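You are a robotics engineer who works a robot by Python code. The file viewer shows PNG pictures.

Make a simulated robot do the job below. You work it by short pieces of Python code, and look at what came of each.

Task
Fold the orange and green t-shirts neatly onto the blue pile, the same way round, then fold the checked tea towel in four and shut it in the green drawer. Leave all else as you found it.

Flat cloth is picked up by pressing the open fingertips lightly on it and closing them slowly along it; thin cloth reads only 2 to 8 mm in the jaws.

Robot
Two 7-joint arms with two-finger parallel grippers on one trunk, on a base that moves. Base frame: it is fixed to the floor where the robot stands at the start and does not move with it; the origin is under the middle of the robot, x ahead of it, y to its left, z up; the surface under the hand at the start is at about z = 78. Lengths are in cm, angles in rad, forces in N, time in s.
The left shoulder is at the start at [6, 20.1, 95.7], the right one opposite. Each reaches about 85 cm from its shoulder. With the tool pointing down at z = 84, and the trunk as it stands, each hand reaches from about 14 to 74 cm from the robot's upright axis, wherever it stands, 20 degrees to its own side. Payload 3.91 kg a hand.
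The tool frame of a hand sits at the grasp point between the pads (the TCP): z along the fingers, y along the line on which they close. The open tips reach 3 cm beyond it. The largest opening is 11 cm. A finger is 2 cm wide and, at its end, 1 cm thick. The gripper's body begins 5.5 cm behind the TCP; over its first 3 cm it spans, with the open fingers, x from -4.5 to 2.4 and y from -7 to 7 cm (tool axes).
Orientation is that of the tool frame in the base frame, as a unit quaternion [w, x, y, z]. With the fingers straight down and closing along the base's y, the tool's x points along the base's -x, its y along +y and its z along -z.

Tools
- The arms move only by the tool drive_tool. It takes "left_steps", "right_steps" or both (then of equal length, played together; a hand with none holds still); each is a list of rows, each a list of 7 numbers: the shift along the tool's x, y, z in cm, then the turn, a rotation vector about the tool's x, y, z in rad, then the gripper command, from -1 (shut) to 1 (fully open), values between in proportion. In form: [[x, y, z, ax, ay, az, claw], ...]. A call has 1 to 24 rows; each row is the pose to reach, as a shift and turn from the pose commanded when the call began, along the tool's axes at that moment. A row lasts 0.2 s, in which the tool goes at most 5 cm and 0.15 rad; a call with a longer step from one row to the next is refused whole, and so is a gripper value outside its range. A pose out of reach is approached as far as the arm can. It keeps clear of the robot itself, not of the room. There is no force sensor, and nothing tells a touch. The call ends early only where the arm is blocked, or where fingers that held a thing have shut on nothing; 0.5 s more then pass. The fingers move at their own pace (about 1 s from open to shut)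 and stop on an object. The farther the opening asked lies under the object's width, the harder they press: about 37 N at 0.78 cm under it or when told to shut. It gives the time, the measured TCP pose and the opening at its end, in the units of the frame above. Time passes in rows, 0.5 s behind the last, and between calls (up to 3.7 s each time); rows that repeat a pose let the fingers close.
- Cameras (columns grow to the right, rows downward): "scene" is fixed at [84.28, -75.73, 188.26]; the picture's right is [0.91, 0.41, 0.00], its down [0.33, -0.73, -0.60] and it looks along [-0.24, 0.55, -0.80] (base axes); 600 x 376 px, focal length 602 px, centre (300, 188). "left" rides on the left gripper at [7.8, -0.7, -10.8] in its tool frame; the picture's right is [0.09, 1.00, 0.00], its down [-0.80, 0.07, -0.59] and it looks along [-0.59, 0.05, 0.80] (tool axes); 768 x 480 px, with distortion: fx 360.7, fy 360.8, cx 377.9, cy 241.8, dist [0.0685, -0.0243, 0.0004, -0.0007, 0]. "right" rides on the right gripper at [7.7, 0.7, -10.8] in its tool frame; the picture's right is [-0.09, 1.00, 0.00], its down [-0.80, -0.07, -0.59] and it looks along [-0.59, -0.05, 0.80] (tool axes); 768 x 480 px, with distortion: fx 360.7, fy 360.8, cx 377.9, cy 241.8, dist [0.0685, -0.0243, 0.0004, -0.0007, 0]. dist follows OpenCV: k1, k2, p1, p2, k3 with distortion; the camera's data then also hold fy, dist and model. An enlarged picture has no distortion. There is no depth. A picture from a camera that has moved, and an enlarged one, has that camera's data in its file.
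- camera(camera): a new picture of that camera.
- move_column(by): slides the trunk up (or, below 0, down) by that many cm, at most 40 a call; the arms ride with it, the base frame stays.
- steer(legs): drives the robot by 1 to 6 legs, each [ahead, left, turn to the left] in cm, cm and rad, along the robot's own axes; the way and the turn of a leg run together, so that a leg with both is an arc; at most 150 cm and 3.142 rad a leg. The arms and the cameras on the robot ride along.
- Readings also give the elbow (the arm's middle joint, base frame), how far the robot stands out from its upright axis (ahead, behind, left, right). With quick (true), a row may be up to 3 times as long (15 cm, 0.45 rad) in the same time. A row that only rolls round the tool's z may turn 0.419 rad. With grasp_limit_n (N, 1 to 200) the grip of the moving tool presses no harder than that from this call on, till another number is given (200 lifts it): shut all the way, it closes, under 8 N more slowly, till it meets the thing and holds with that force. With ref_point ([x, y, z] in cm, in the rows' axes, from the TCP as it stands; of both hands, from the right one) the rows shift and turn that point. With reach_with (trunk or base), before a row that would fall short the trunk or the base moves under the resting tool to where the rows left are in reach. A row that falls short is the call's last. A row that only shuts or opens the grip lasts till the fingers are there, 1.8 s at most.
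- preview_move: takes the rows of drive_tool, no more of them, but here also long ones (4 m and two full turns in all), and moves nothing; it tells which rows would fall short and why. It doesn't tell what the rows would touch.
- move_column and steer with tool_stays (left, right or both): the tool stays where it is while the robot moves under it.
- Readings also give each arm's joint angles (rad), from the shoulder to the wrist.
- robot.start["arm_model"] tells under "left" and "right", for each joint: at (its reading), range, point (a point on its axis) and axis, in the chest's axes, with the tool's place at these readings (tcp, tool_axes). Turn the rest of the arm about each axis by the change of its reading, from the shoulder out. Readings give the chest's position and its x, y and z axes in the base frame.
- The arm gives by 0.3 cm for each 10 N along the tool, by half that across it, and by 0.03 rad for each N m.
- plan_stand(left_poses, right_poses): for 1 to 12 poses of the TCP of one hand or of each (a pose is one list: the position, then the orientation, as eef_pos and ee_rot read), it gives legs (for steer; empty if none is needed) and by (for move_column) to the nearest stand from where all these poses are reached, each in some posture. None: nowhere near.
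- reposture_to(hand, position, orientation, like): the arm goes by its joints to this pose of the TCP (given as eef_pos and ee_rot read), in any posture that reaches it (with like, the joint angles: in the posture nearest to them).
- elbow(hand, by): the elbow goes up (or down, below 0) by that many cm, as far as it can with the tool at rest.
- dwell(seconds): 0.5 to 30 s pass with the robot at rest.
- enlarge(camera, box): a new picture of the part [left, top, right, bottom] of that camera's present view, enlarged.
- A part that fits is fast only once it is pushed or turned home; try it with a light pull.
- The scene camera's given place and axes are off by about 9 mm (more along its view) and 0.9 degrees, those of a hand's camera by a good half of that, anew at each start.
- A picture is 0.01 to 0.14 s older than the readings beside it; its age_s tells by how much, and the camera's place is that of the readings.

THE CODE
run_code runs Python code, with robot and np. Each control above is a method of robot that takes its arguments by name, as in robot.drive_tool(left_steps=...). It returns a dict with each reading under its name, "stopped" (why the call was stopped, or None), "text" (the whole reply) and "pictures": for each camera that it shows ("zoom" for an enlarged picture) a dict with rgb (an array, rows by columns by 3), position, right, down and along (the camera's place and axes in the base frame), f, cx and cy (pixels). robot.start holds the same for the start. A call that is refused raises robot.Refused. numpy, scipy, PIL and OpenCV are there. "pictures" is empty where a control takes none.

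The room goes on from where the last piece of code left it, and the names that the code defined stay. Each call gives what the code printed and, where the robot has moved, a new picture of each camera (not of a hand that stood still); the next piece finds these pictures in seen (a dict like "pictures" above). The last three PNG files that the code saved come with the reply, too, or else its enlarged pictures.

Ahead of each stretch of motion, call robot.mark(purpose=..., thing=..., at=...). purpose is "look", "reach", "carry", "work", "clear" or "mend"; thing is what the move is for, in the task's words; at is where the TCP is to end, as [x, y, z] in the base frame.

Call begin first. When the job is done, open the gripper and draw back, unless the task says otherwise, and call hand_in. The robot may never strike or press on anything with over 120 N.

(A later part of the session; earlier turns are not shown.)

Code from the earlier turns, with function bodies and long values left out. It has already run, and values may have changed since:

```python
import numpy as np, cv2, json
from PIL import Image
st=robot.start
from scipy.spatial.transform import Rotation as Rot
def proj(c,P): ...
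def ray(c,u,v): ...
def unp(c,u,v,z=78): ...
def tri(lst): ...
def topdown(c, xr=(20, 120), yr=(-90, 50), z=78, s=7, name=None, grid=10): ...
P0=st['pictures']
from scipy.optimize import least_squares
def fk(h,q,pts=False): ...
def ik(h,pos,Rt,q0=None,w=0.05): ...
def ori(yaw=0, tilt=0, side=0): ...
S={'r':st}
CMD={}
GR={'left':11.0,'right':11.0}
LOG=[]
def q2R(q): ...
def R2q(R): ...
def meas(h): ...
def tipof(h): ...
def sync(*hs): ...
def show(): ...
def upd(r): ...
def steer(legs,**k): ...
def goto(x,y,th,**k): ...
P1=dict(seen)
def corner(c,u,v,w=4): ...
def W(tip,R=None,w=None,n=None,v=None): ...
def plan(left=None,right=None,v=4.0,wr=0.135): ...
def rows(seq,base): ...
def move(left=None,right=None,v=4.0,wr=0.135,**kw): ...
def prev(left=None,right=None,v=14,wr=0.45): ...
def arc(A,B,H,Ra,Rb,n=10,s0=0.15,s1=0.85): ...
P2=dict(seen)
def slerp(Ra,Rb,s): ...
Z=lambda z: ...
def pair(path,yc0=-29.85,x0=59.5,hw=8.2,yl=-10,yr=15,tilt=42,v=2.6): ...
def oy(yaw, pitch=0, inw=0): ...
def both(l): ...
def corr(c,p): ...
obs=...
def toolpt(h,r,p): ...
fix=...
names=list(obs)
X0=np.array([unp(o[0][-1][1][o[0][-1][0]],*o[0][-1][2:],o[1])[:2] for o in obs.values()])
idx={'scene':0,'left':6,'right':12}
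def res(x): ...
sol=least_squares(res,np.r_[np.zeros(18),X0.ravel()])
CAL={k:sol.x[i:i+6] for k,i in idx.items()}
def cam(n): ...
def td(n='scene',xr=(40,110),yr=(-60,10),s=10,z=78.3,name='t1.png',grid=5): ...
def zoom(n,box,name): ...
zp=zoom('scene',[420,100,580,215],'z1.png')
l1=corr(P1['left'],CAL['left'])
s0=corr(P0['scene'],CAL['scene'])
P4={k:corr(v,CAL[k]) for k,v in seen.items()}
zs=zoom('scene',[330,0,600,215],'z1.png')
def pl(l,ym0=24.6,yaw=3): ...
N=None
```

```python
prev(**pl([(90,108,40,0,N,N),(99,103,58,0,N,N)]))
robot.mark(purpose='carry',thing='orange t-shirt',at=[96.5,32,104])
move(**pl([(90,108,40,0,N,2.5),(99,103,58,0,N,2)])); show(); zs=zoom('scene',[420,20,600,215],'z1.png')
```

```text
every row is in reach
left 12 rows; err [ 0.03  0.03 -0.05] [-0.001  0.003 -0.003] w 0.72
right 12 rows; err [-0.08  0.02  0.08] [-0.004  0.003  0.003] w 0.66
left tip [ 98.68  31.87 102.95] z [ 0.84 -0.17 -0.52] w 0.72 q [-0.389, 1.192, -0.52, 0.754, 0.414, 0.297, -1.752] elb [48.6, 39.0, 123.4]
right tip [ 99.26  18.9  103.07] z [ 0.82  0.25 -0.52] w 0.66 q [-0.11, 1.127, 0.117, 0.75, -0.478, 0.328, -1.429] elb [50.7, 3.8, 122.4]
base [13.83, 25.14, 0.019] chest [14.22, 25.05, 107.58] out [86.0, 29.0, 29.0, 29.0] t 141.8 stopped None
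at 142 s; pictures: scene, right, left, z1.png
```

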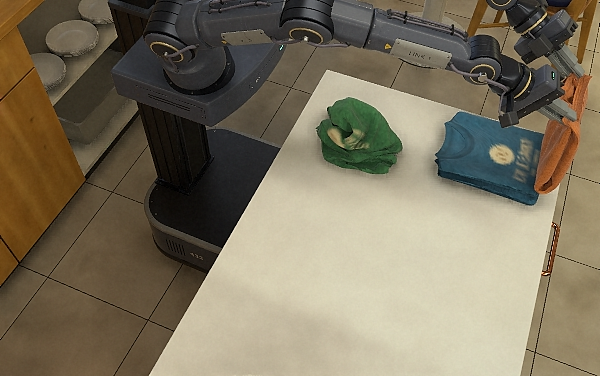

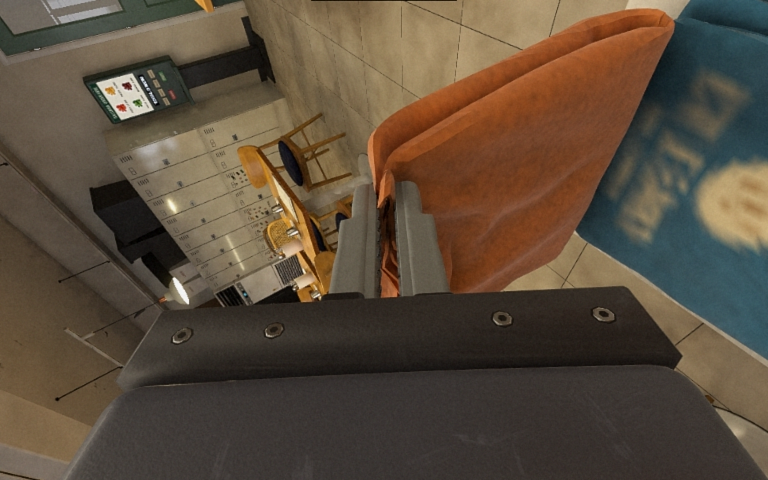

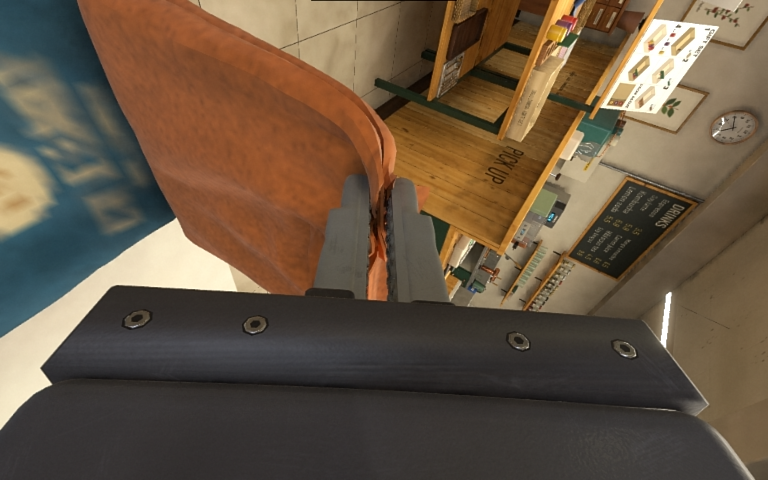

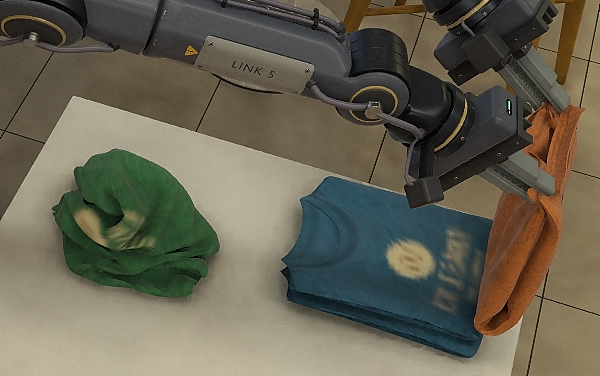

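```python
cl,cr=cam('left'),cam('right')
print('right bottom',tri([(zs,486,335),(cr,671,20)]),tri([(cl,186,236),(cr,671,22)]))
print('left bottom (right cam on y=34.5)',[np.round(cr['position']+ray(cr,557,258)*(34.5-cr['position'][1])/ray(cr,557,258)[1],1)])
print('pile corner',tri([(zs,478,331),(cr,676,22)]), unp(cr,577,230,82))
```

```text
right bottom (array([100.61477699,  17.14968182,  81.73039075]), [np.float64(0.4820876613468609), np.float64(0.4820876613468383)]) (array([99.38700727, 16.32596673, 83.54160118]), [np.float64(0.026371797265409887), np.float64(0.026371797265383905)])
left bottom (right cam on y=34.5) [array([97.4, 34.5, 86. ])]
pile corner (array([99.73825054, 16.73372421, 82.60813778]), [np.float64(0.2596875529445713), np.float64(0.2596875529445508)]) [98.56020534 34.38009578 82.        ]
at 143 s; pictures: none, as the robot has not moved
```

```python
robot.mark(purpose='carry',thing='orange t-shirt',at=[80,31,86])
move(**pl([(98.7,101,58,0,N,1.2),(95.7,98.6,57,0,N,1.6),(91.7,94.2,56,0,N,1.8),(87.3,89.5,55,0,N,1.8),(84,86,54,0,N,1.6)])); show(); zs=zoom('scene',[420,60,600,215],'z1.png')
```

```text
left 17 rows; err [-0.07  0.02 -0.01] [ 0.002  0.    -0.005] w 0.72
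right 17 rows; err [-0.07  0.07  0.12] [-0.001 -0.    -0.002] w 0.66
left tip [83.59 31.26 85.98] z [ 0.8  -0.17 -0.58] w 0.72 q [-0.272, 1.093, -0.15, 1.532, 0.271, -0.389, -1.861] elb [48.4, 43.7, 125.0]
right tip [84.27 18.33 86.11] z [ 0.78  0.25 -0.58] w 0.66 q [-0.332, 1.089, -0.38, 1.543, -0.305, -0.379, -1.232] elb [48.5, 9.4, 125.7]
base [13.83, 25.14, 0.019] chest [14.17, 25.07, 107.59] out [71.0, 29.0, 29.0, 29.0] t 146.6 stopped None
at 147 s; pictures: scene, right, left, z1.png
```

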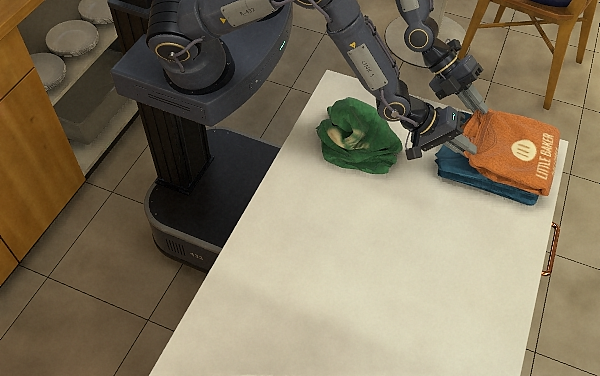

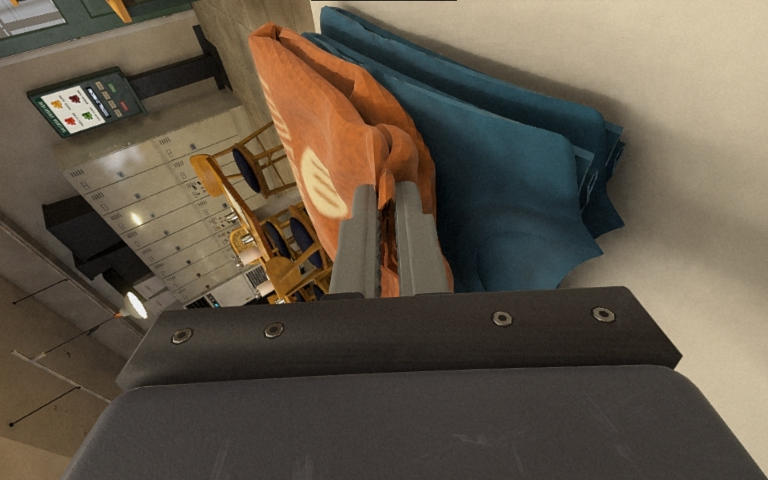

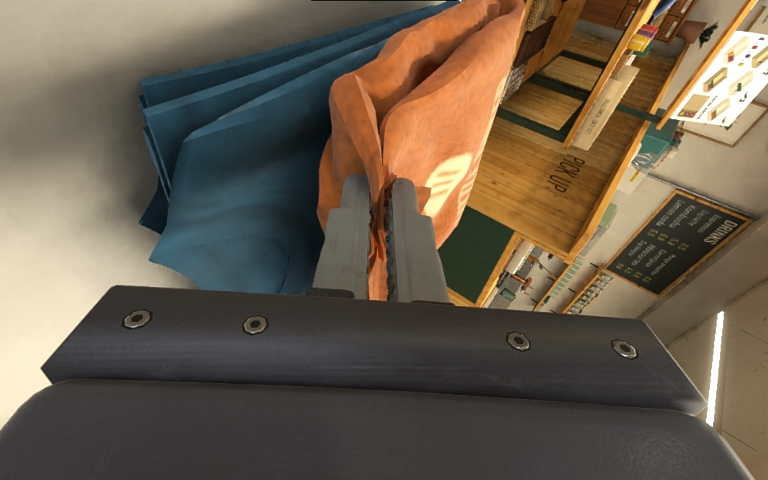

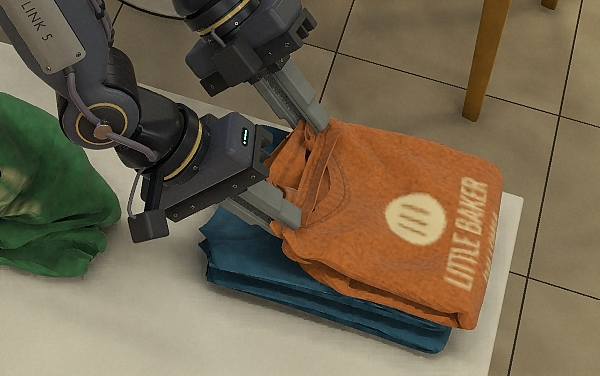

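```python
print(unp(zs,477,326,83.3),unp(zs,503,175,84))
move(**pl([(80.3,85.3,54,0,N,1.0)])); zs=zoom('scene',[420,60,600,215],'z1.png'); topdown(zs,xr=(70,110),yr=(10,45),s=20,z=83,name='t2.png',grid=5);
```

```text
[102.46532924  16.7637506   83.3       ] [101.13036091  35.19612152  84.        ]
left 4 rows; err [ 0.01  0.02 -0.04] [ 0.002 -0.002 -0.005] w 0.72
right 4 rows; err [-0.08  0.05  0.04] [-0.001 -0.    -0.002] w 0.66
at 149 s; pictures: scene, right, left, z1.png, t2.png
```

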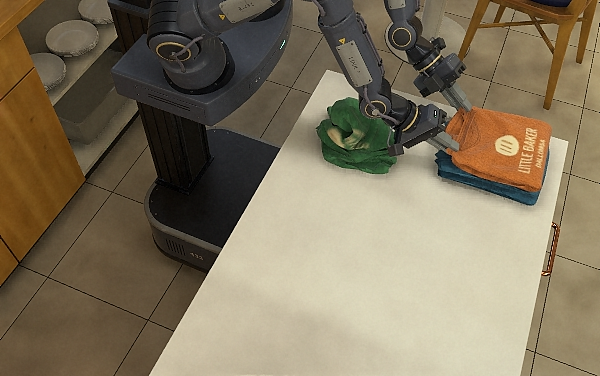

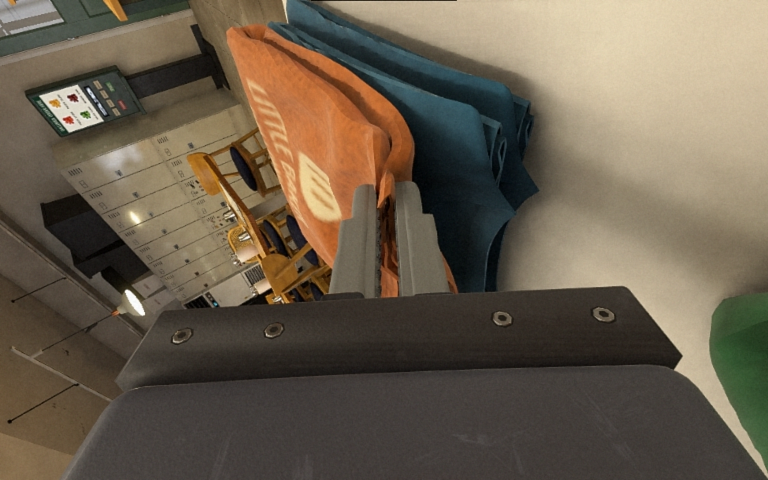

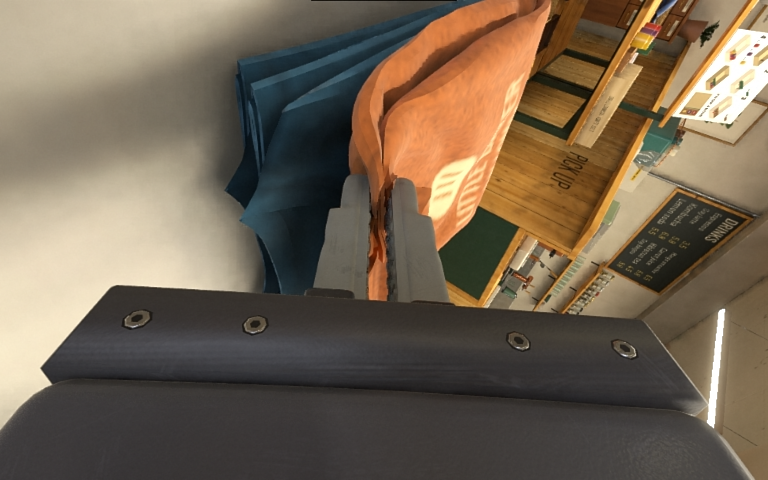

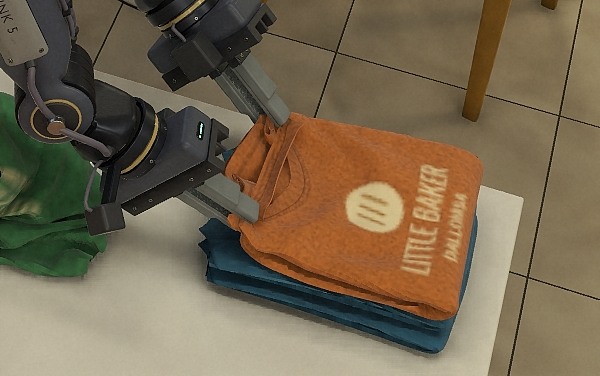

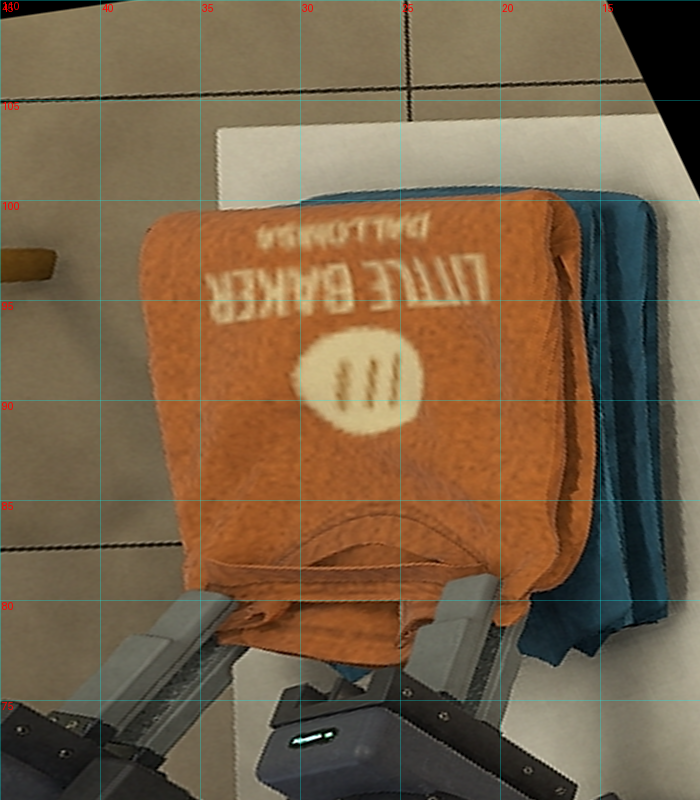

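```python
move(**pl([(80.3,83.3,54,0,N,1.0)],ym0=24.2))
robot.mark(purpose='clear',thing='orange t-shirt',at=[74,31,92])
move(**pl([(80.8,84.0,54,3,4,N),(76.5,85.5,50,3,N,1.5),(77,90,25,3,N,3)],ym0=24.2)); show(); zs=zoom('scene',[420,60,600,215],'z1.png'); td('left',xr=(70,105),yr=(10,40),s=20,z=82.5,name='t1.png');td('right',xr=(70,105),yr=(10,40),s=20,z=82.5,name='t2.png');
```

```text
left 3 rows; err [0.   0.02 0.16] [ 0.001 -0.007 -0.005] w 0.72
right 3 rows; err [-0.1   0.07  0.12] [-0.001 -0.003 -0.001] w 0.66
left 12 rows; err [0.04 0.01 0.  ] [ 0.001  0.003 -0.003] w 3.0
right 12 rows; err [-0.06  0.07  0.04] [ 0.002 -0.    -0.003] w 2.97
left tip [76.69 30.58 90.  ] z [ 0.42 -0.19 -0.89] w 3.0 q [-0.62, 0.983, -0.604, 1.468, 0.557, 0.45, -1.78] elb [42.5, 36.9, 130.8]
right tip [77.28 17.66 90.04] z [ 0.4   0.23 -0.89] w 2.97 q [-0.159, 0.843, -0.017, 1.485, -0.347, 0.431, -1.285] elb [45.3, 1.6, 130.1]
base [13.83, 25.14, 0.019] chest [14.14, 25.04, 107.59] out [66.0, 29.0, 30.0, 31.0] t 154.9 stopped None
at 155 s; pictures: scene, right, left, z1.png, t1.png, t2.png
```

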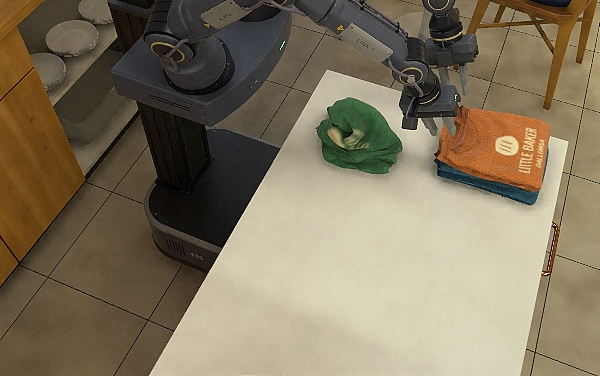

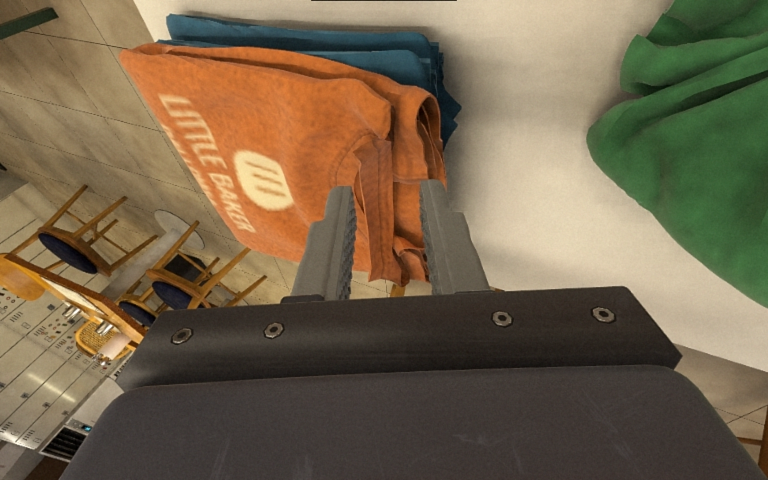

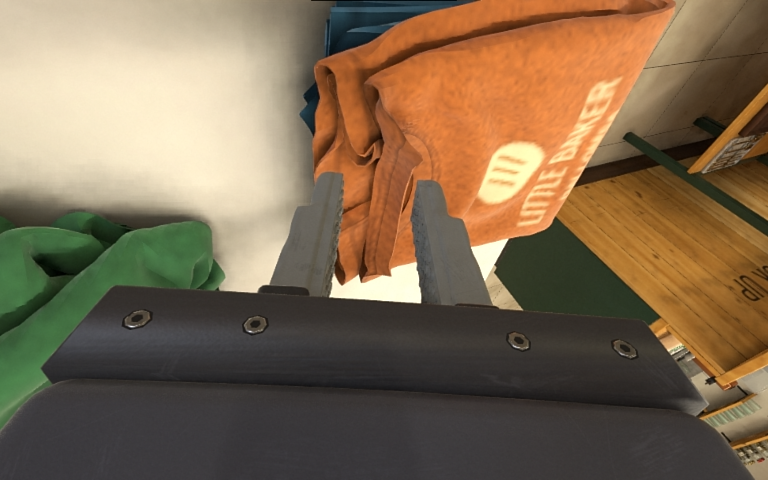

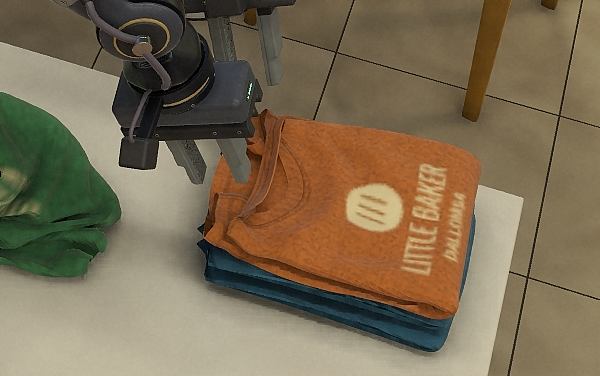

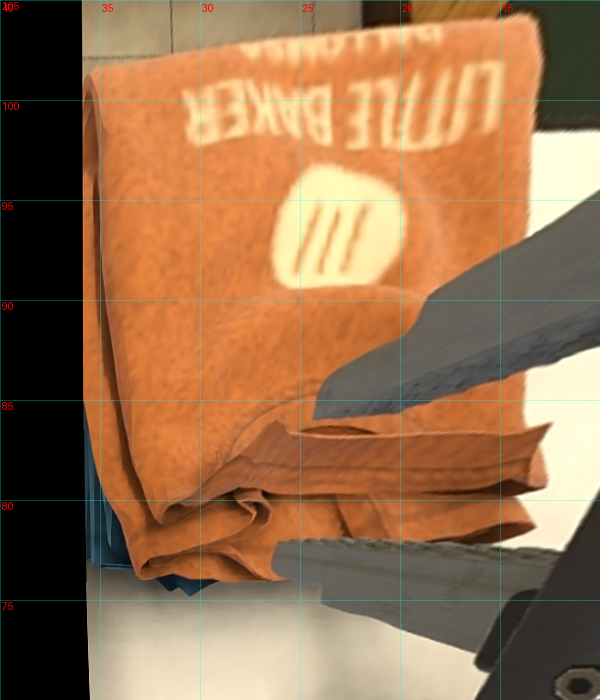

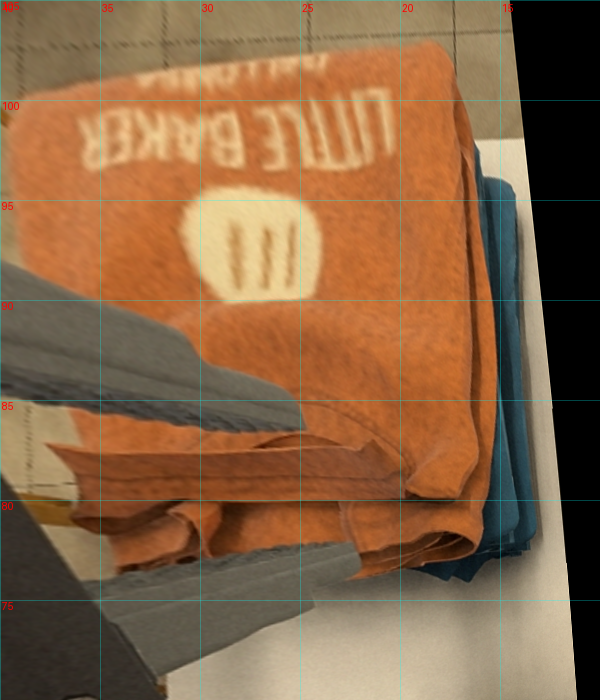

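```python
cl,cr=cam('left'),cam('right')
for nm,a,b in [('tipL',(423,152),(369,283)),('tipR',(391,276),(362,160)),('logo',(511,173),(263,181)),('shL',(365,82),(392,282)),('neck',(438,165),(331,180))]: print(nm,*tri([(cl,*a),(cr,*b)]))
```

```text
tipL [80.35471152 30.38817341 87.0016049 ] [np.float64(0.13817273146555323), np.float64(0.13817273146555512)]
tipR [80.61872154 18.75143664 86.37082579] [np.float64(0.32048490587610257), np.float64(0.3204849058761155)]
logo [90.90832883 25.180157   84.38679249] [np.float64(0.22314244330564922), np.float64(0.22314244330562763)]
shL [78.66355664 32.82749725 84.35972288] [np.float64(0.5820191206455984), np.float64(0.5820191206456277)]
neck [85.74558682 25.17383446 82.08830111] [np.float64(0.13171922338681644), np.float64(0.13171922338682965)]
at 155 s; pictures: none, as the robot has not moved
```

```python
robot.mark(purpose='work',thing='orange t-shirt',at=[75,30.5,86])
def st2(l):
    return dict(left=[W([x,30.5,z],oy(-90,p,14),w,n,v) for x,z,p,w,n,v in l],right=[W([x,18.3,z],oy(90,p,14),w,n,v) for x,z,p,w,n,v in l])
move(**st2([(84,89.3,14,0.8,3,3),(84,84.0,10,N,N,2),(80,83.9,10,N,N,1.3),(76.5,82.9,10,N,N,1.3),(74,82.4,10,N,N,1.3),(73.5,88,8,N,N,3)]))
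robot.mark(purpose='reach',thing='green t-shirt',at=[58,32,103])
move(left=[W([58,35,100],ori(-55,3),5)],right=[W([57,2,98],ori(55,3),5)]); show(); zs=zoom('scene',[420,80,580,215],'z1.png');
```

```text
left 17 rows; err [-0.    0.03 -0.  ] [-0.    -0.003  0.003] w 0.81
right 17 rows; err [-0.08  0.09  0.02] [0.002 0.001 0.   ] w 0.75
left 7 rows; err [ 0.09  0.05 -0.01] [-0.     0.003 -0.001] w 5.01
right 7 rows; err [-0.05  0.05 -0.02] [-0.     0.     0.003] w 5.01
left tip [58.08 35.05 99.99] z [ 0.03 -0.04 -1.  ] w 5.01 q [-1.112, 0.731, -1.079, 1.737, 0.374, 1.058, -1.019] elb [29.7, 35.2, 138.2]
right tip [56.95  2.05 97.98] z [ 0.03  0.04 -1.  ] w 5.01 q [-0.182, 0.302, -0.206, 1.873, -0.304, 0.958, -0.787] elb [30.4, -4.1, 138.5]
base [13.83, 25.14, 0.019] chest [14.07, 25.01, 107.57] out [50.0, 29.0, 29.0, 36.0] t 160.8 stopped None
at 161 s; pictures: scene, right, left, z1.png
```

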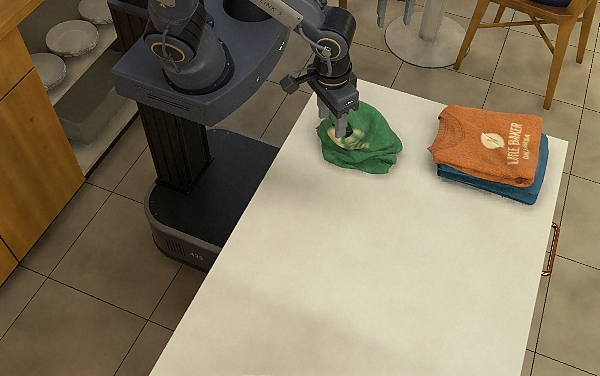

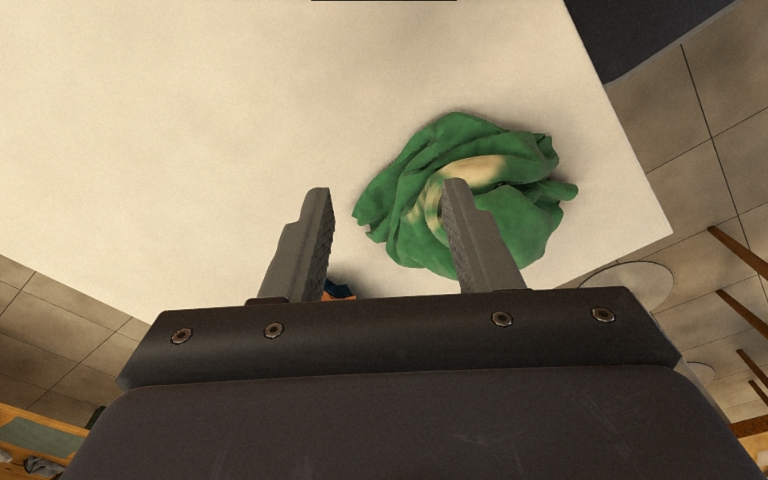

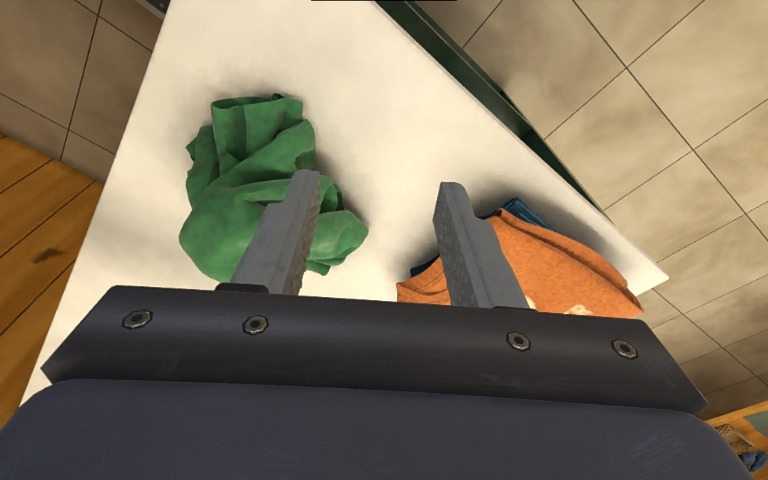

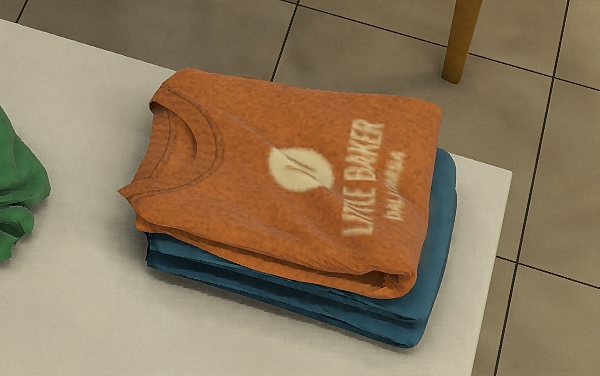

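```python
topdown(zs,xr=(68,108),yr=(10,45),s=20,z=83.5,name='t1.png',grid=5)
Ga=zoom('left',[150,70,400,300],'z2.png'); Gb=zoom('right',[335,90,600,290],'z3.png')
```

```text
at 161 s; pictures: t1.png, z2.png, z3.png
```

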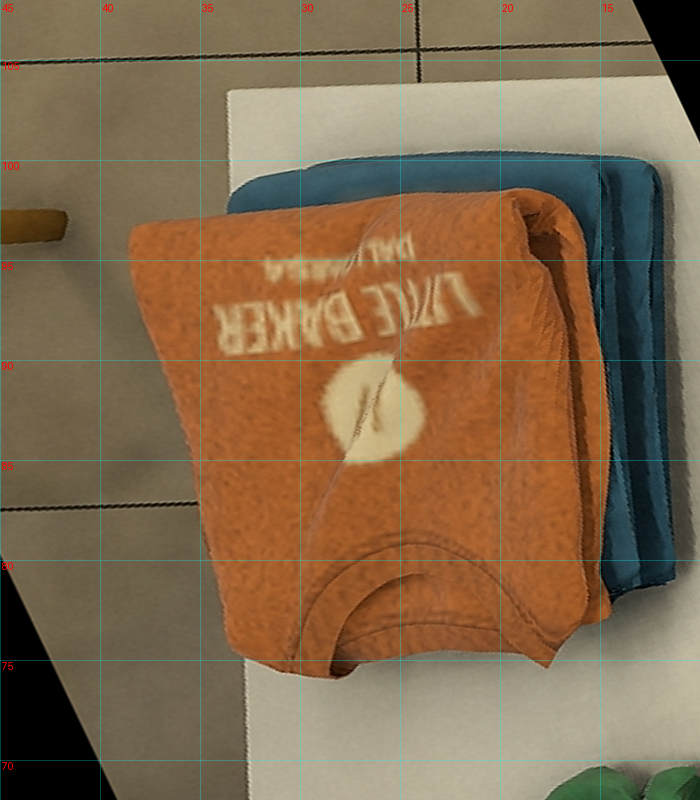

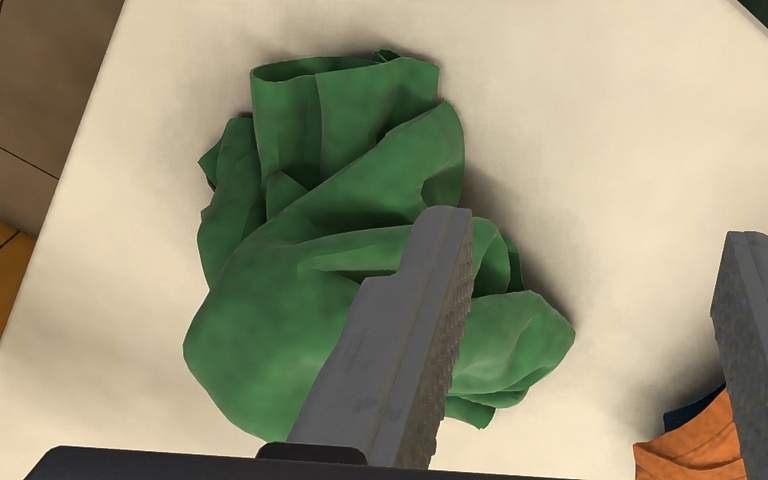

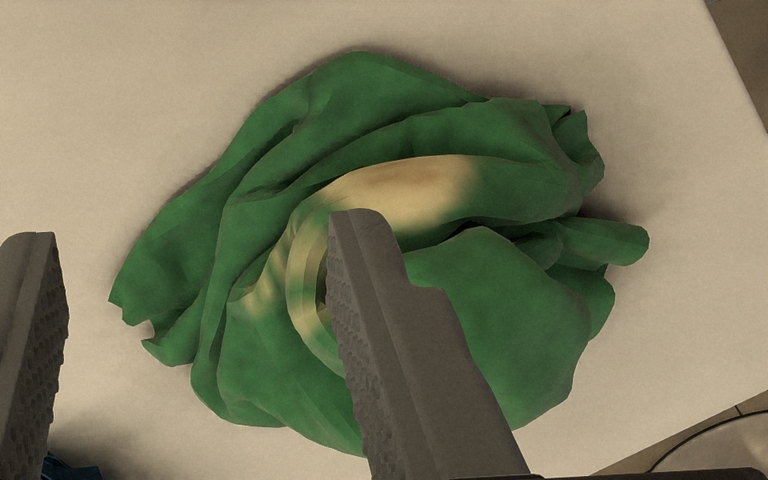

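```python
Oa=zoom('left',[440,170,680,330],'z1.png')
print(tri([(Oa,690,418),(zs,441,108)]) , tri([(Oa,222,112),(zs,182,69)]))
for z in (82,83,84,85,86): print(z,np.round(unp(zs,441,108,z),1),np.round(unp(Oa,690,418,z),1),np.round(unp(zs,182,69,z),1),np.round(unp(Oa,222,112,z),1))
```

```text
(array([96.9224991 , 36.88682849, 85.73662475]), [np.float64(0.798496325175211), np.float64(0.7984963251751828)]) (array([75.35923318, 33.81615572, 82.81817845]), [np.float64(0.12759550494319047), np.float64(0.12759550494318242)])
82 [96.9 39.9 82. ] [104.3  36.7  82. ] [75.4 34.8 82. ] [75.8 33.6 82. ]
83 [96.8 38.8 83. ] [102.7  36.8  83. ] [75.5 33.7 83. ] [75.1 33.8 83. ]
84 [96.7 37.7 84. ] [101.  37.  84.] [75.6 32.7 84. ] [74.3 34.1 84. ]
85 [96.6 36.6 85. ] [99.4 37.1 85. ] [75.6 31.7 85. ] [73.6 34.3 85. ]
86 [96.5 35.6 86. ] [97.7 37.3 86. ] [75.7 30.6 86. ] [72.9 34.6 86. ]
at 161 s; pictures: z1.png
```

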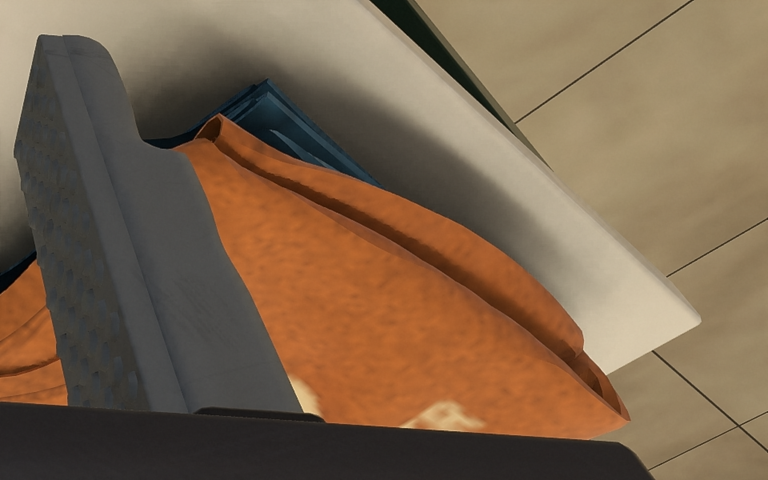

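```python
robot.mark(purpose='mend',thing='orange t-shirt',at=[94,26.5,86.5])
Rn=ori(-10,33)
move(left=[W([90,28,90],Rn,8,v=4.5),W([92.3,27.8,84.0],v=2),W([95.3,26.4,84.0],v=0.7),W([94.5,26.4,89],v=2.5)])
robot.mark(purpose='reach',thing='green t-shirt',at=[55,28,100])
move(left=[W([52,27,97],ori(0,0),5,v=4.8)]); zs=zoom('scene',[420,80,580,215],'z1.png'); topdown(zs,xr=(68,108),yr=(10,45),s=20,z=83.5,name='t1.png',grid=5); show()
```

```text
left 20 rows; err [ 0.55  0.1  -5.02] [-0.002 -0.    -0.002] w 8.01
left 10 rows; err [ 0.39  0.15 -5.17] [-0.002 -0.006  0.004] w 5.01
left tip [52.41 27.14 91.83] z [ 0.01 -0.   -1.  ] w 5.01 q [-1.344, 1.059, -1.138, 1.892, 0.754, 0.965, -0.12] elb [26.5, 24.2, 133.0]
right tip [56.97  1.99 97.99] z [ 0.03  0.04 -1.  ] w 5.01 q [-0.18, 0.304, -0.204, 1.871, -0.302, 0.958, -0.789] elb [30.4, -4.1, 138.5]
base [13.83, 25.14, 0.019] chest [14.04, 24.97, 107.6] out [48.0, 29.0, 29.0, 36.0] t 167.8 stopped None
at 168 s; pictures: scene, left, z1.png, t1.png
```

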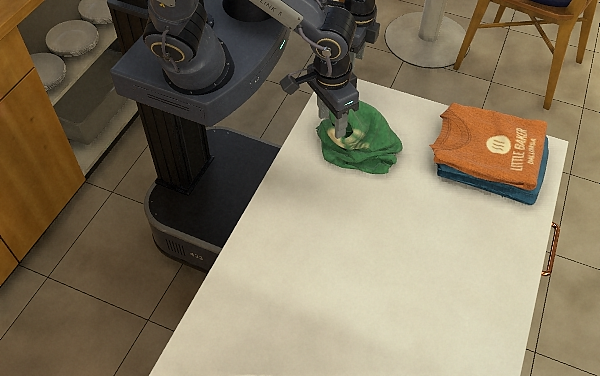

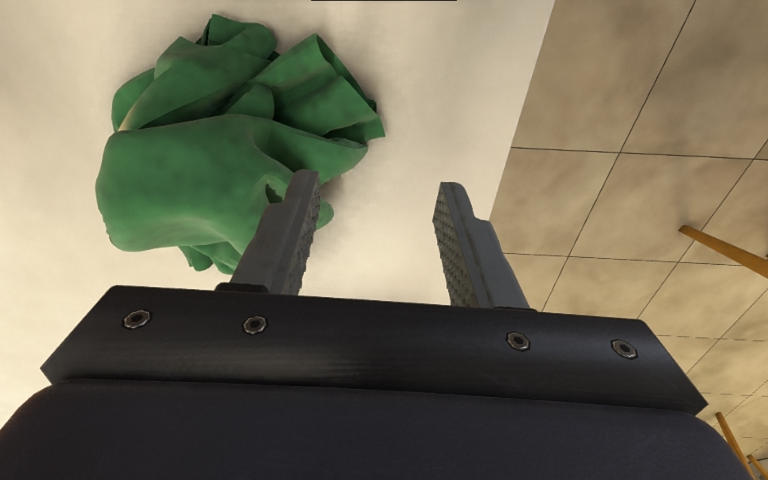

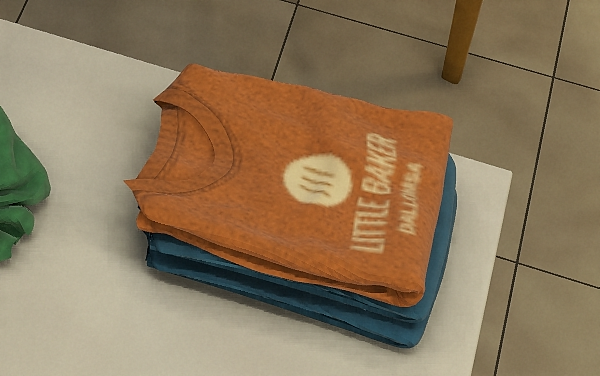

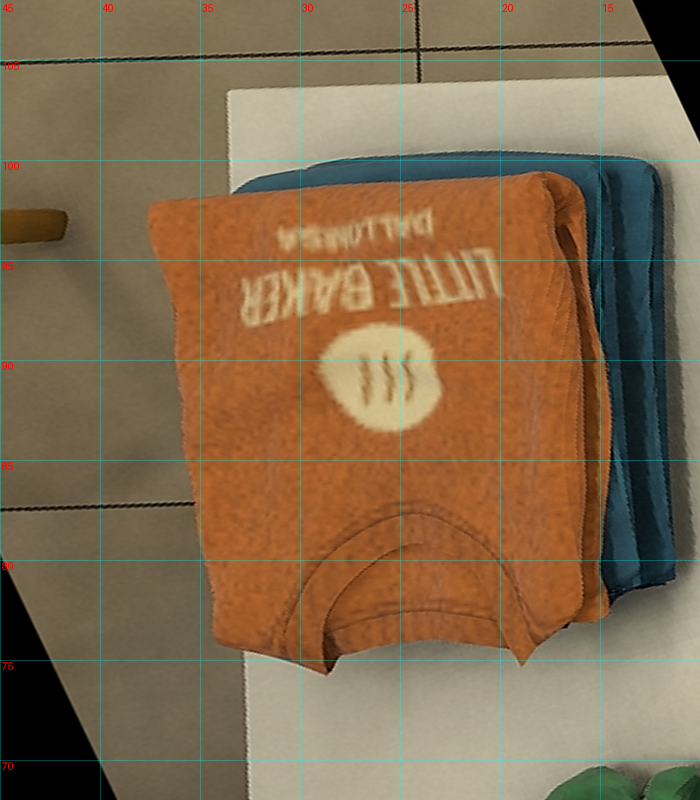

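```python
print(LOG[-2]['text']); print(LOG[-2].keys())
```

```text
clock: 164.9
left_eef_pos: [93.44, 26.78, 86.5]
left_ee_rot: [0.283, 0.084, 0.955, -0.026]
left_grip_width: 8.01
left_joint angles: [-0.251, 1.716, -1.096, 0.021, 0.709, 0.927, 0.093]
left_elbow: [52.0, 36.5, 105.9]
left hand out of reach, approached as far as the arm can: row 17 (row 17: joint 4 at its end (1 is at the shoulder); short by 0.4 cm and 0.0 rad)
right_eef_pos: [56.82, 1.88, 101.0]
right_ee_rot: [0.023, -0.462, 0.886, 0.013]
right_grip_width: 5.01
right_joint angles: [-0.182, 0.3, -0.206, 1.876, -0.304, 0.955, -0.787]
right_elbow: [30.3, -4.1, 138.6]
left joints allow a turn about the tool's z of: [2.967, -2.967]
trunk travel left (down, up): [-52.0, 7.0]
robot x, y, heading: [13.83, 25.14, 0.019]
stands out: [83.0, 29.0, 29.0, 36.0]
chest position: [14.13, 25.0, 107.65]
chest axes: [[0.9998, 0.0207, -0.0024], [-0.0207, 0.9998, 0.0007], [0.0025, -0.0007, 1.0]]
dict_keys(['stopped', 'text', 'clock', 'left_eef_pos', 'left_ee_rot', 'left_grip_width', 'left_joint angles', 'left_elbow', 'left hand out of reach, approached as far as the arm can', 'right_eef_pos', 'right_ee_rot', 'right_grip_width', 'right_joint angles', 'right_elbow', "left joints allow a turn about the tool's z of", 'trunk travel left (down, up)', 'robot x, y, heading', 'stands out', 'chest position', 'chest axes', 'pictures'])
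at 168 s; pictures: none, as the robot has not moved
```

```python
class Short(Exception): pass
def move(left=None,right=None,v=4.0,wr=0.135,check=True,**kw):
    o=plan(left,right,v,wr); N=len(next(iter(o.values()))); nc=int(np.ceil(N/24)); per=int(np.ceil(N/nc))
    for i in range(0,N,per):
        a={h+'_steps':rows(s[i:i+per],CMD[h]) for h,s in o.items()}
        if check:
            t=robot.preview_move(**a)['text']
            if 'every row is in reach' not in t: raise Short(f'chunk at {i}/{N}: '+t)
        r=upd(robot.drive_tool(**a,**kw))
        for h,s in o.items():
            p,R,w=s[i:i+per][-1]; CMD[h]=(p,R); GR[h]=w
        bad=[k for k in r if 'reach' in k or 'short' in k]
        if r['stopped'] or bad:
            print([(k,r[k]) for k in bad]); sync(*o.keys()); show(); raise Short('ended early')
    for h in o: 
        p,R=meas(h); print(h,N,'rows; err',np.round(p-CMD[h][0],2),np.round(Rot.from_matrix(R@CMD[h][1].T).as_rotvec(),3),'w',S['r'][h+'_grip_width'])
    return True
sync()
Gc=zoom('left',[70,0,420,290],'z1.png'); Gd=zoom('scene',[305,88,415,183],'z2.png'); Ge=zoom('left',[230,20,400,170],'z3.png')
```

```text
at 168 s; pictures: z1.png, z2.png, z3.png
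```

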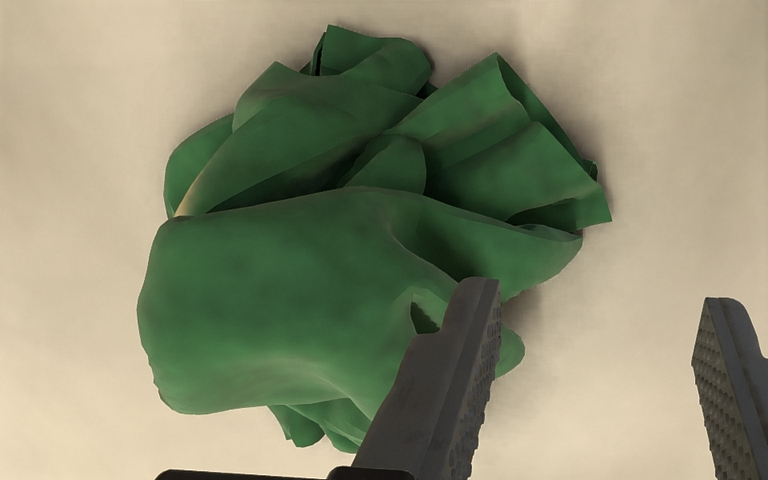

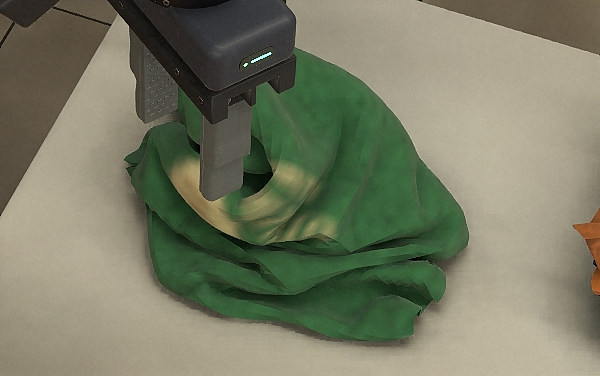

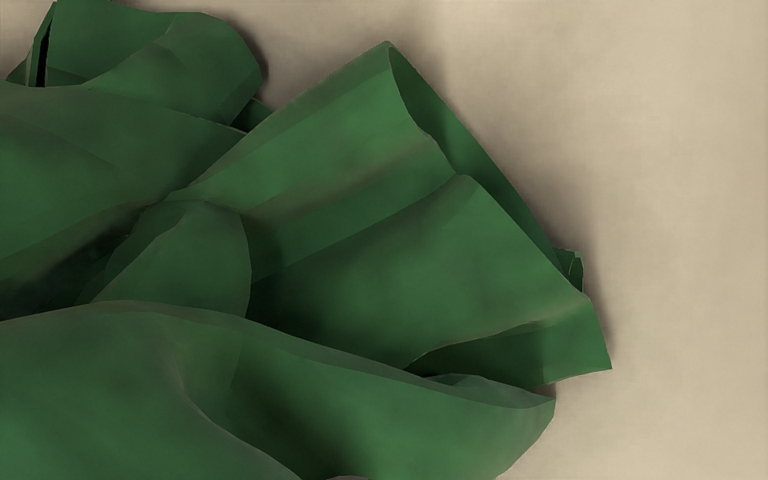

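```python
for nm,a,b in [('c1',(497,53),(252,70)),('c2',(611,221),(438,65)),('mid',(538,122),(316,74)),('root',(385,135),(268,175)),('edge2',(329,25),(198,162))]: print(nm,*tri([(Gc,*a),(Ga,*b)]))
topdown(cam('left'),xr=(42,75),yr=(3,36),s=22,z=80,name='t1.png',grid=5);
```

```text
c1 [48.23938813 22.87950325 79.45143684] [np.float64(0.010631295594712134), np.float64(0.010631295594705041)]
c2 [54.54316    27.90916417 78.48762478] [np.float64(0.11802017487267769), np.float64(0.1180201748726783)]
mid [50.50456772 24.49911836 79.40383946] [np.float64(0.03897885234005839), np.float64(0.03897885234005652)]
root [51.1815122  18.73594073 80.00909128] [np.float64(0.30956594387910774), np.float64(0.3095659438791182)]
edge2 [47.99007757 16.43511123 78.56480272] [np.float64(0.027730335415320013), np.float64(0.027730335415325207)]
at 168 s; pictures: t1.png
```

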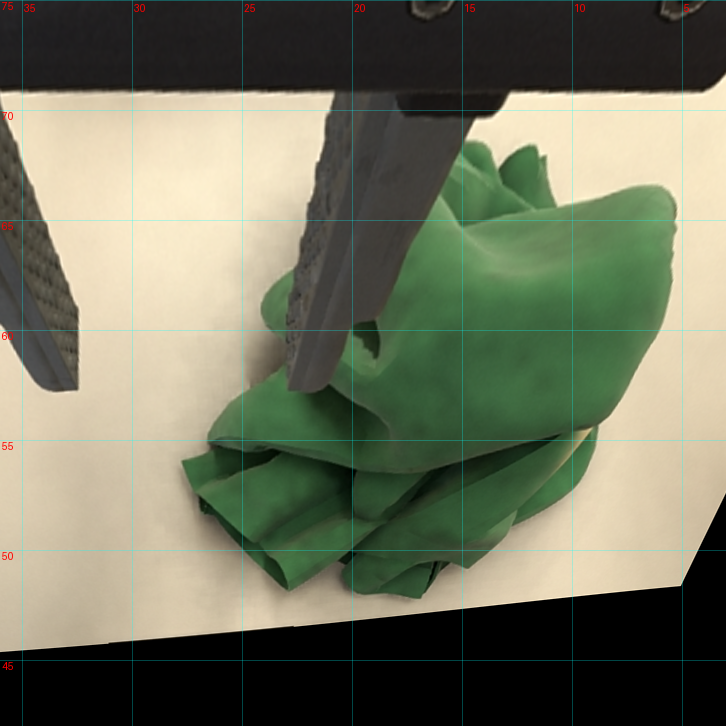

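```python
Rg=ori(-51,18); g=np.array([51.2,23.6,0])
robot.mark(purpose='reach',thing='green t-shirt',at=[50.6,24.3,81.3])
move(left=[W(g+[-0.8,1,84],Rg,5.5),W(g+Z(80.3),v=2),W(g+Z(78.35),v=0.9),W(None,n=1),W(None,w=0,n=9),W(None,n=3)],right=[W([52,-10,98],ori(40,15),7),None,None,None,None,None])
robot.mark(purpose='carry',thing='green t-shirt',at=[52,20,120])
move(left=[W([52,22,90],ori(-45,25),v=3),W([54,18,112],ori(-35,45),v=3.5)]); show()
```

```text
left 25 rows; err [ 0.04 -0.06  0.27] [-0.    -0.002  0.   ] w 0.66
right 25 rows; err [-0.01  0.04  0.07] [-0.002 -0.003 -0.003] w 7.02
left 11 rows; err [-0.01 -0.05  0.18] [ 0.005  0.005 -0.003] w 0.63
left tip [ 53.97  17.96 112.16] z [ 0.57 -0.4  -0.71] w 0.63 q [-1.92, 0.602, -1.382, 2.016, 0.703, 0.48, -0.539] elb [13.0, 37.8, 139.9]
right tip [51.96 -9.94 98.09] z [ 0.2   0.16 -0.97] w 7.02 q [0.138, 0.068, -0.351, 1.997, -0.058, 0.812, -1.162] elb [22.8, -6.8, 139.2]
base [13.83, 25.14, 0.019] chest [13.95, 24.96, 107.59] out [41.0, 29.0, 29.0, 45.0] t 183.3 stopped None
at 183 s; pictures: scene, right, left
```

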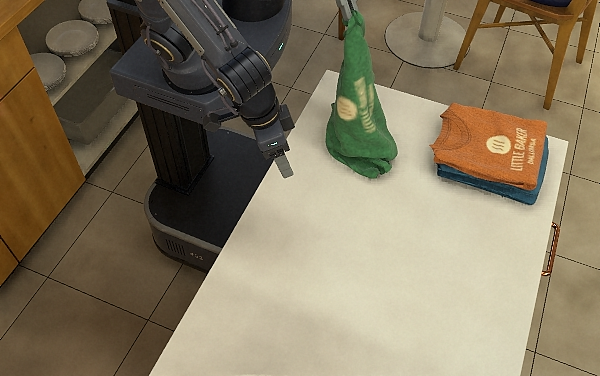

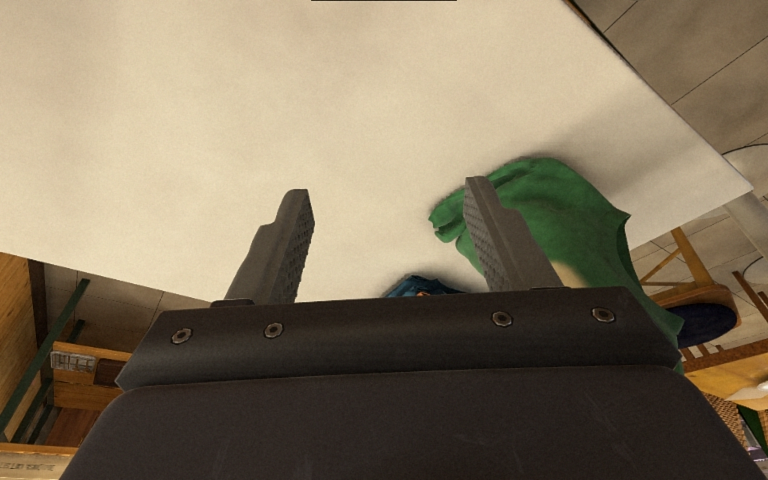

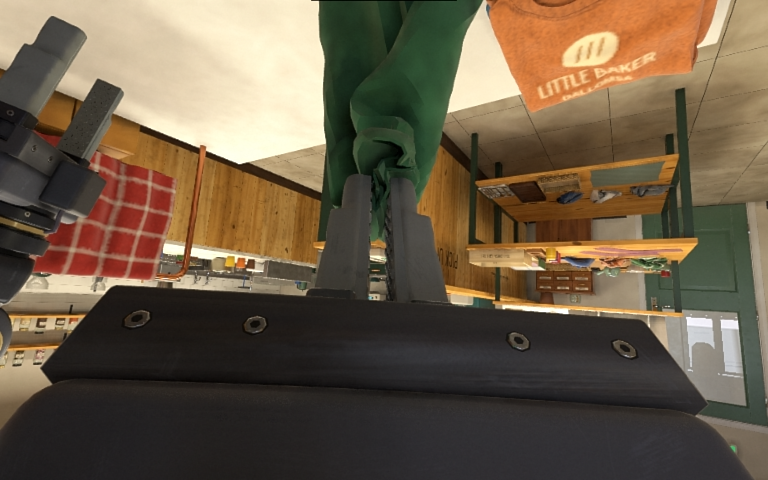

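```python
P5={k:corr(v,CAL[k]) for k,v in seen.items()}
robot.mark(purpose='carry',thing='green t-shirt',at=[58,-8,150])
move(left=[W([57,20,128],ori(-30,60),v=3.5),W([60,22,142],ori(-25,70),v=3.5)],right=[W([50,-2,93],ori(45,40),7),W([49,5,86],ori(50,58),7)])
upd(robot.move_column(by=6.8)); sync()
goto(14.3,-10,0.02); show(); zs=zoom('scene',[220,0,480,260],'z1.png');
```

```text
left 10 rows; err [ 0.14 -0.04  0.  ] [-0.003  0.005 -0.004] w 0.63
right 10 rows; err [-0.    0.07  0.08] [-0.001 -0.001 -0.002] w 7.02
left tip [ 60.64 -13.2  148.75] z [ 0.85 -0.4  -0.35] w 0.63 q [-1.998, 0.63, -1.796, 1.424, 0.618, 0.737, -0.332] elb [11.9, 2.5, 146.3]
right tip [ 49.56 -30.05  92.85] z [ 0.55  0.65 -0.53] w 7.02 q [1.557, 0.812, 0.808, 2.402, 1.117, 0.244, -3.007] elb [21.8, -61.0, 127.8]
base [14.7, -9.44, 0.02] chest [14.49, -10.14, 114.36] out [47.0, 29.0, 29.0, 59.0] t 190.9 stopped None
at 191 s; pictures: scene, right, left, z1.png
```

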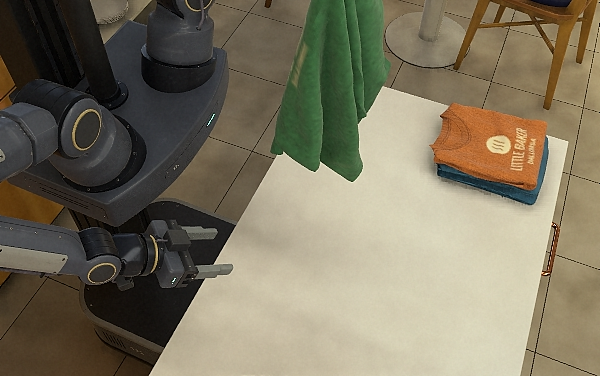

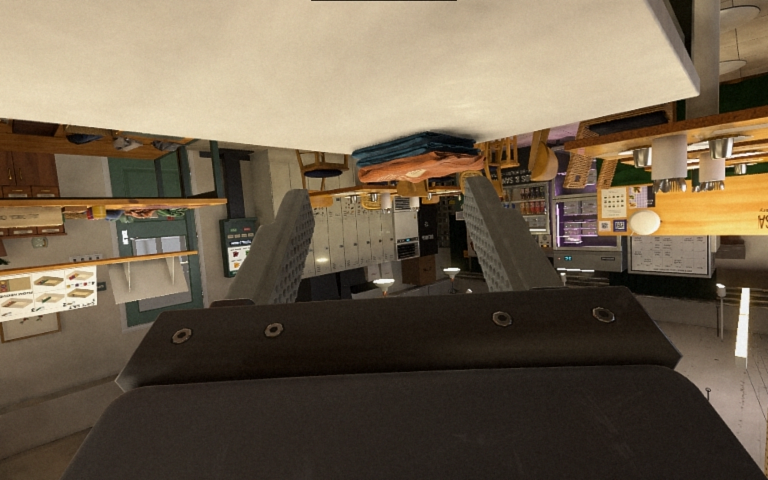

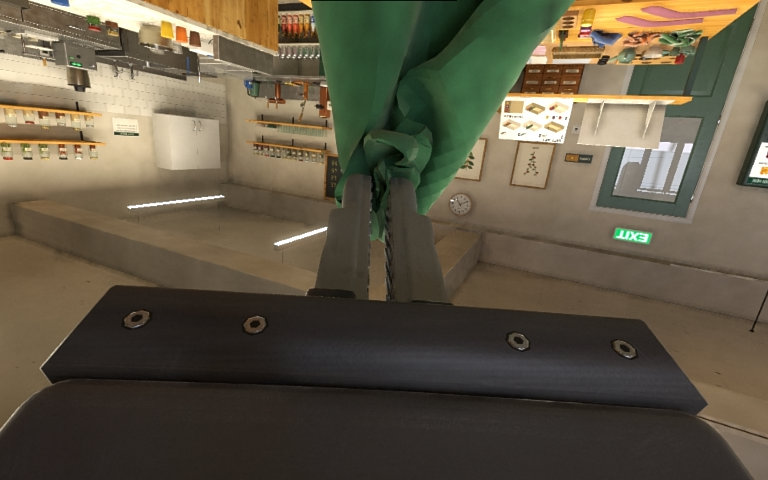

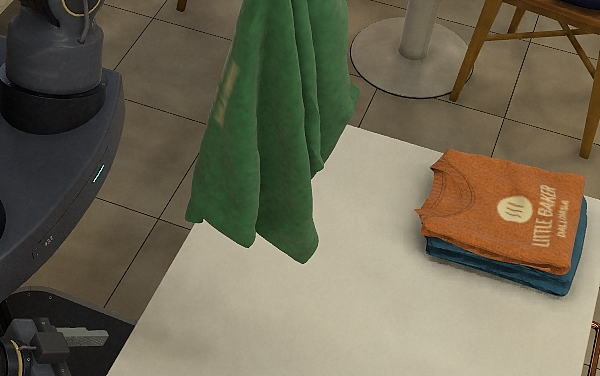

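```python
for u,v in [(305,263),(247,247),(188,218),(322,170),(358,92)]:
    print((u,v),[np.round(unp(zs,u,v,z),0).tolist() for z in (95,105,115)])
zoom('left',[280,0,580,250],'z2.png'); zoom('scene',[255,0,415,190],'z3.png');
Image.fromarray(P5['scene']['rgb'][0:190,290:430]).resize((560,760),Image.BICUBIC).save('z1.png')
```

```text
(305, 263) [[65.0, -7.0, 95.0], [67.0, -14.0, 105.0], [70.0, -21.0, 115.0]]
(247, 247) [[57.0, -8.0, 95.0], [60.0, -15.0, 105.0], [63.0, -22.0, 115.0]]
(188, 218) [[48.0, -6.0, 95.0], [52.0, -14.0, 105.0], [56.0, -21.0, 115.0]]
(322, 170) [[61.0, 10.0, 95.0], [64.0, 1.0, 105.0], [66.0, -8.0, 115.0]]
(358, 92) [[61.0, 28.0, 95.0], [63.0, 17.0, 105.0], [66.0, 6.0, 115.0]]
at 194 s; pictures: z2.png, z3.png, z1.png
```

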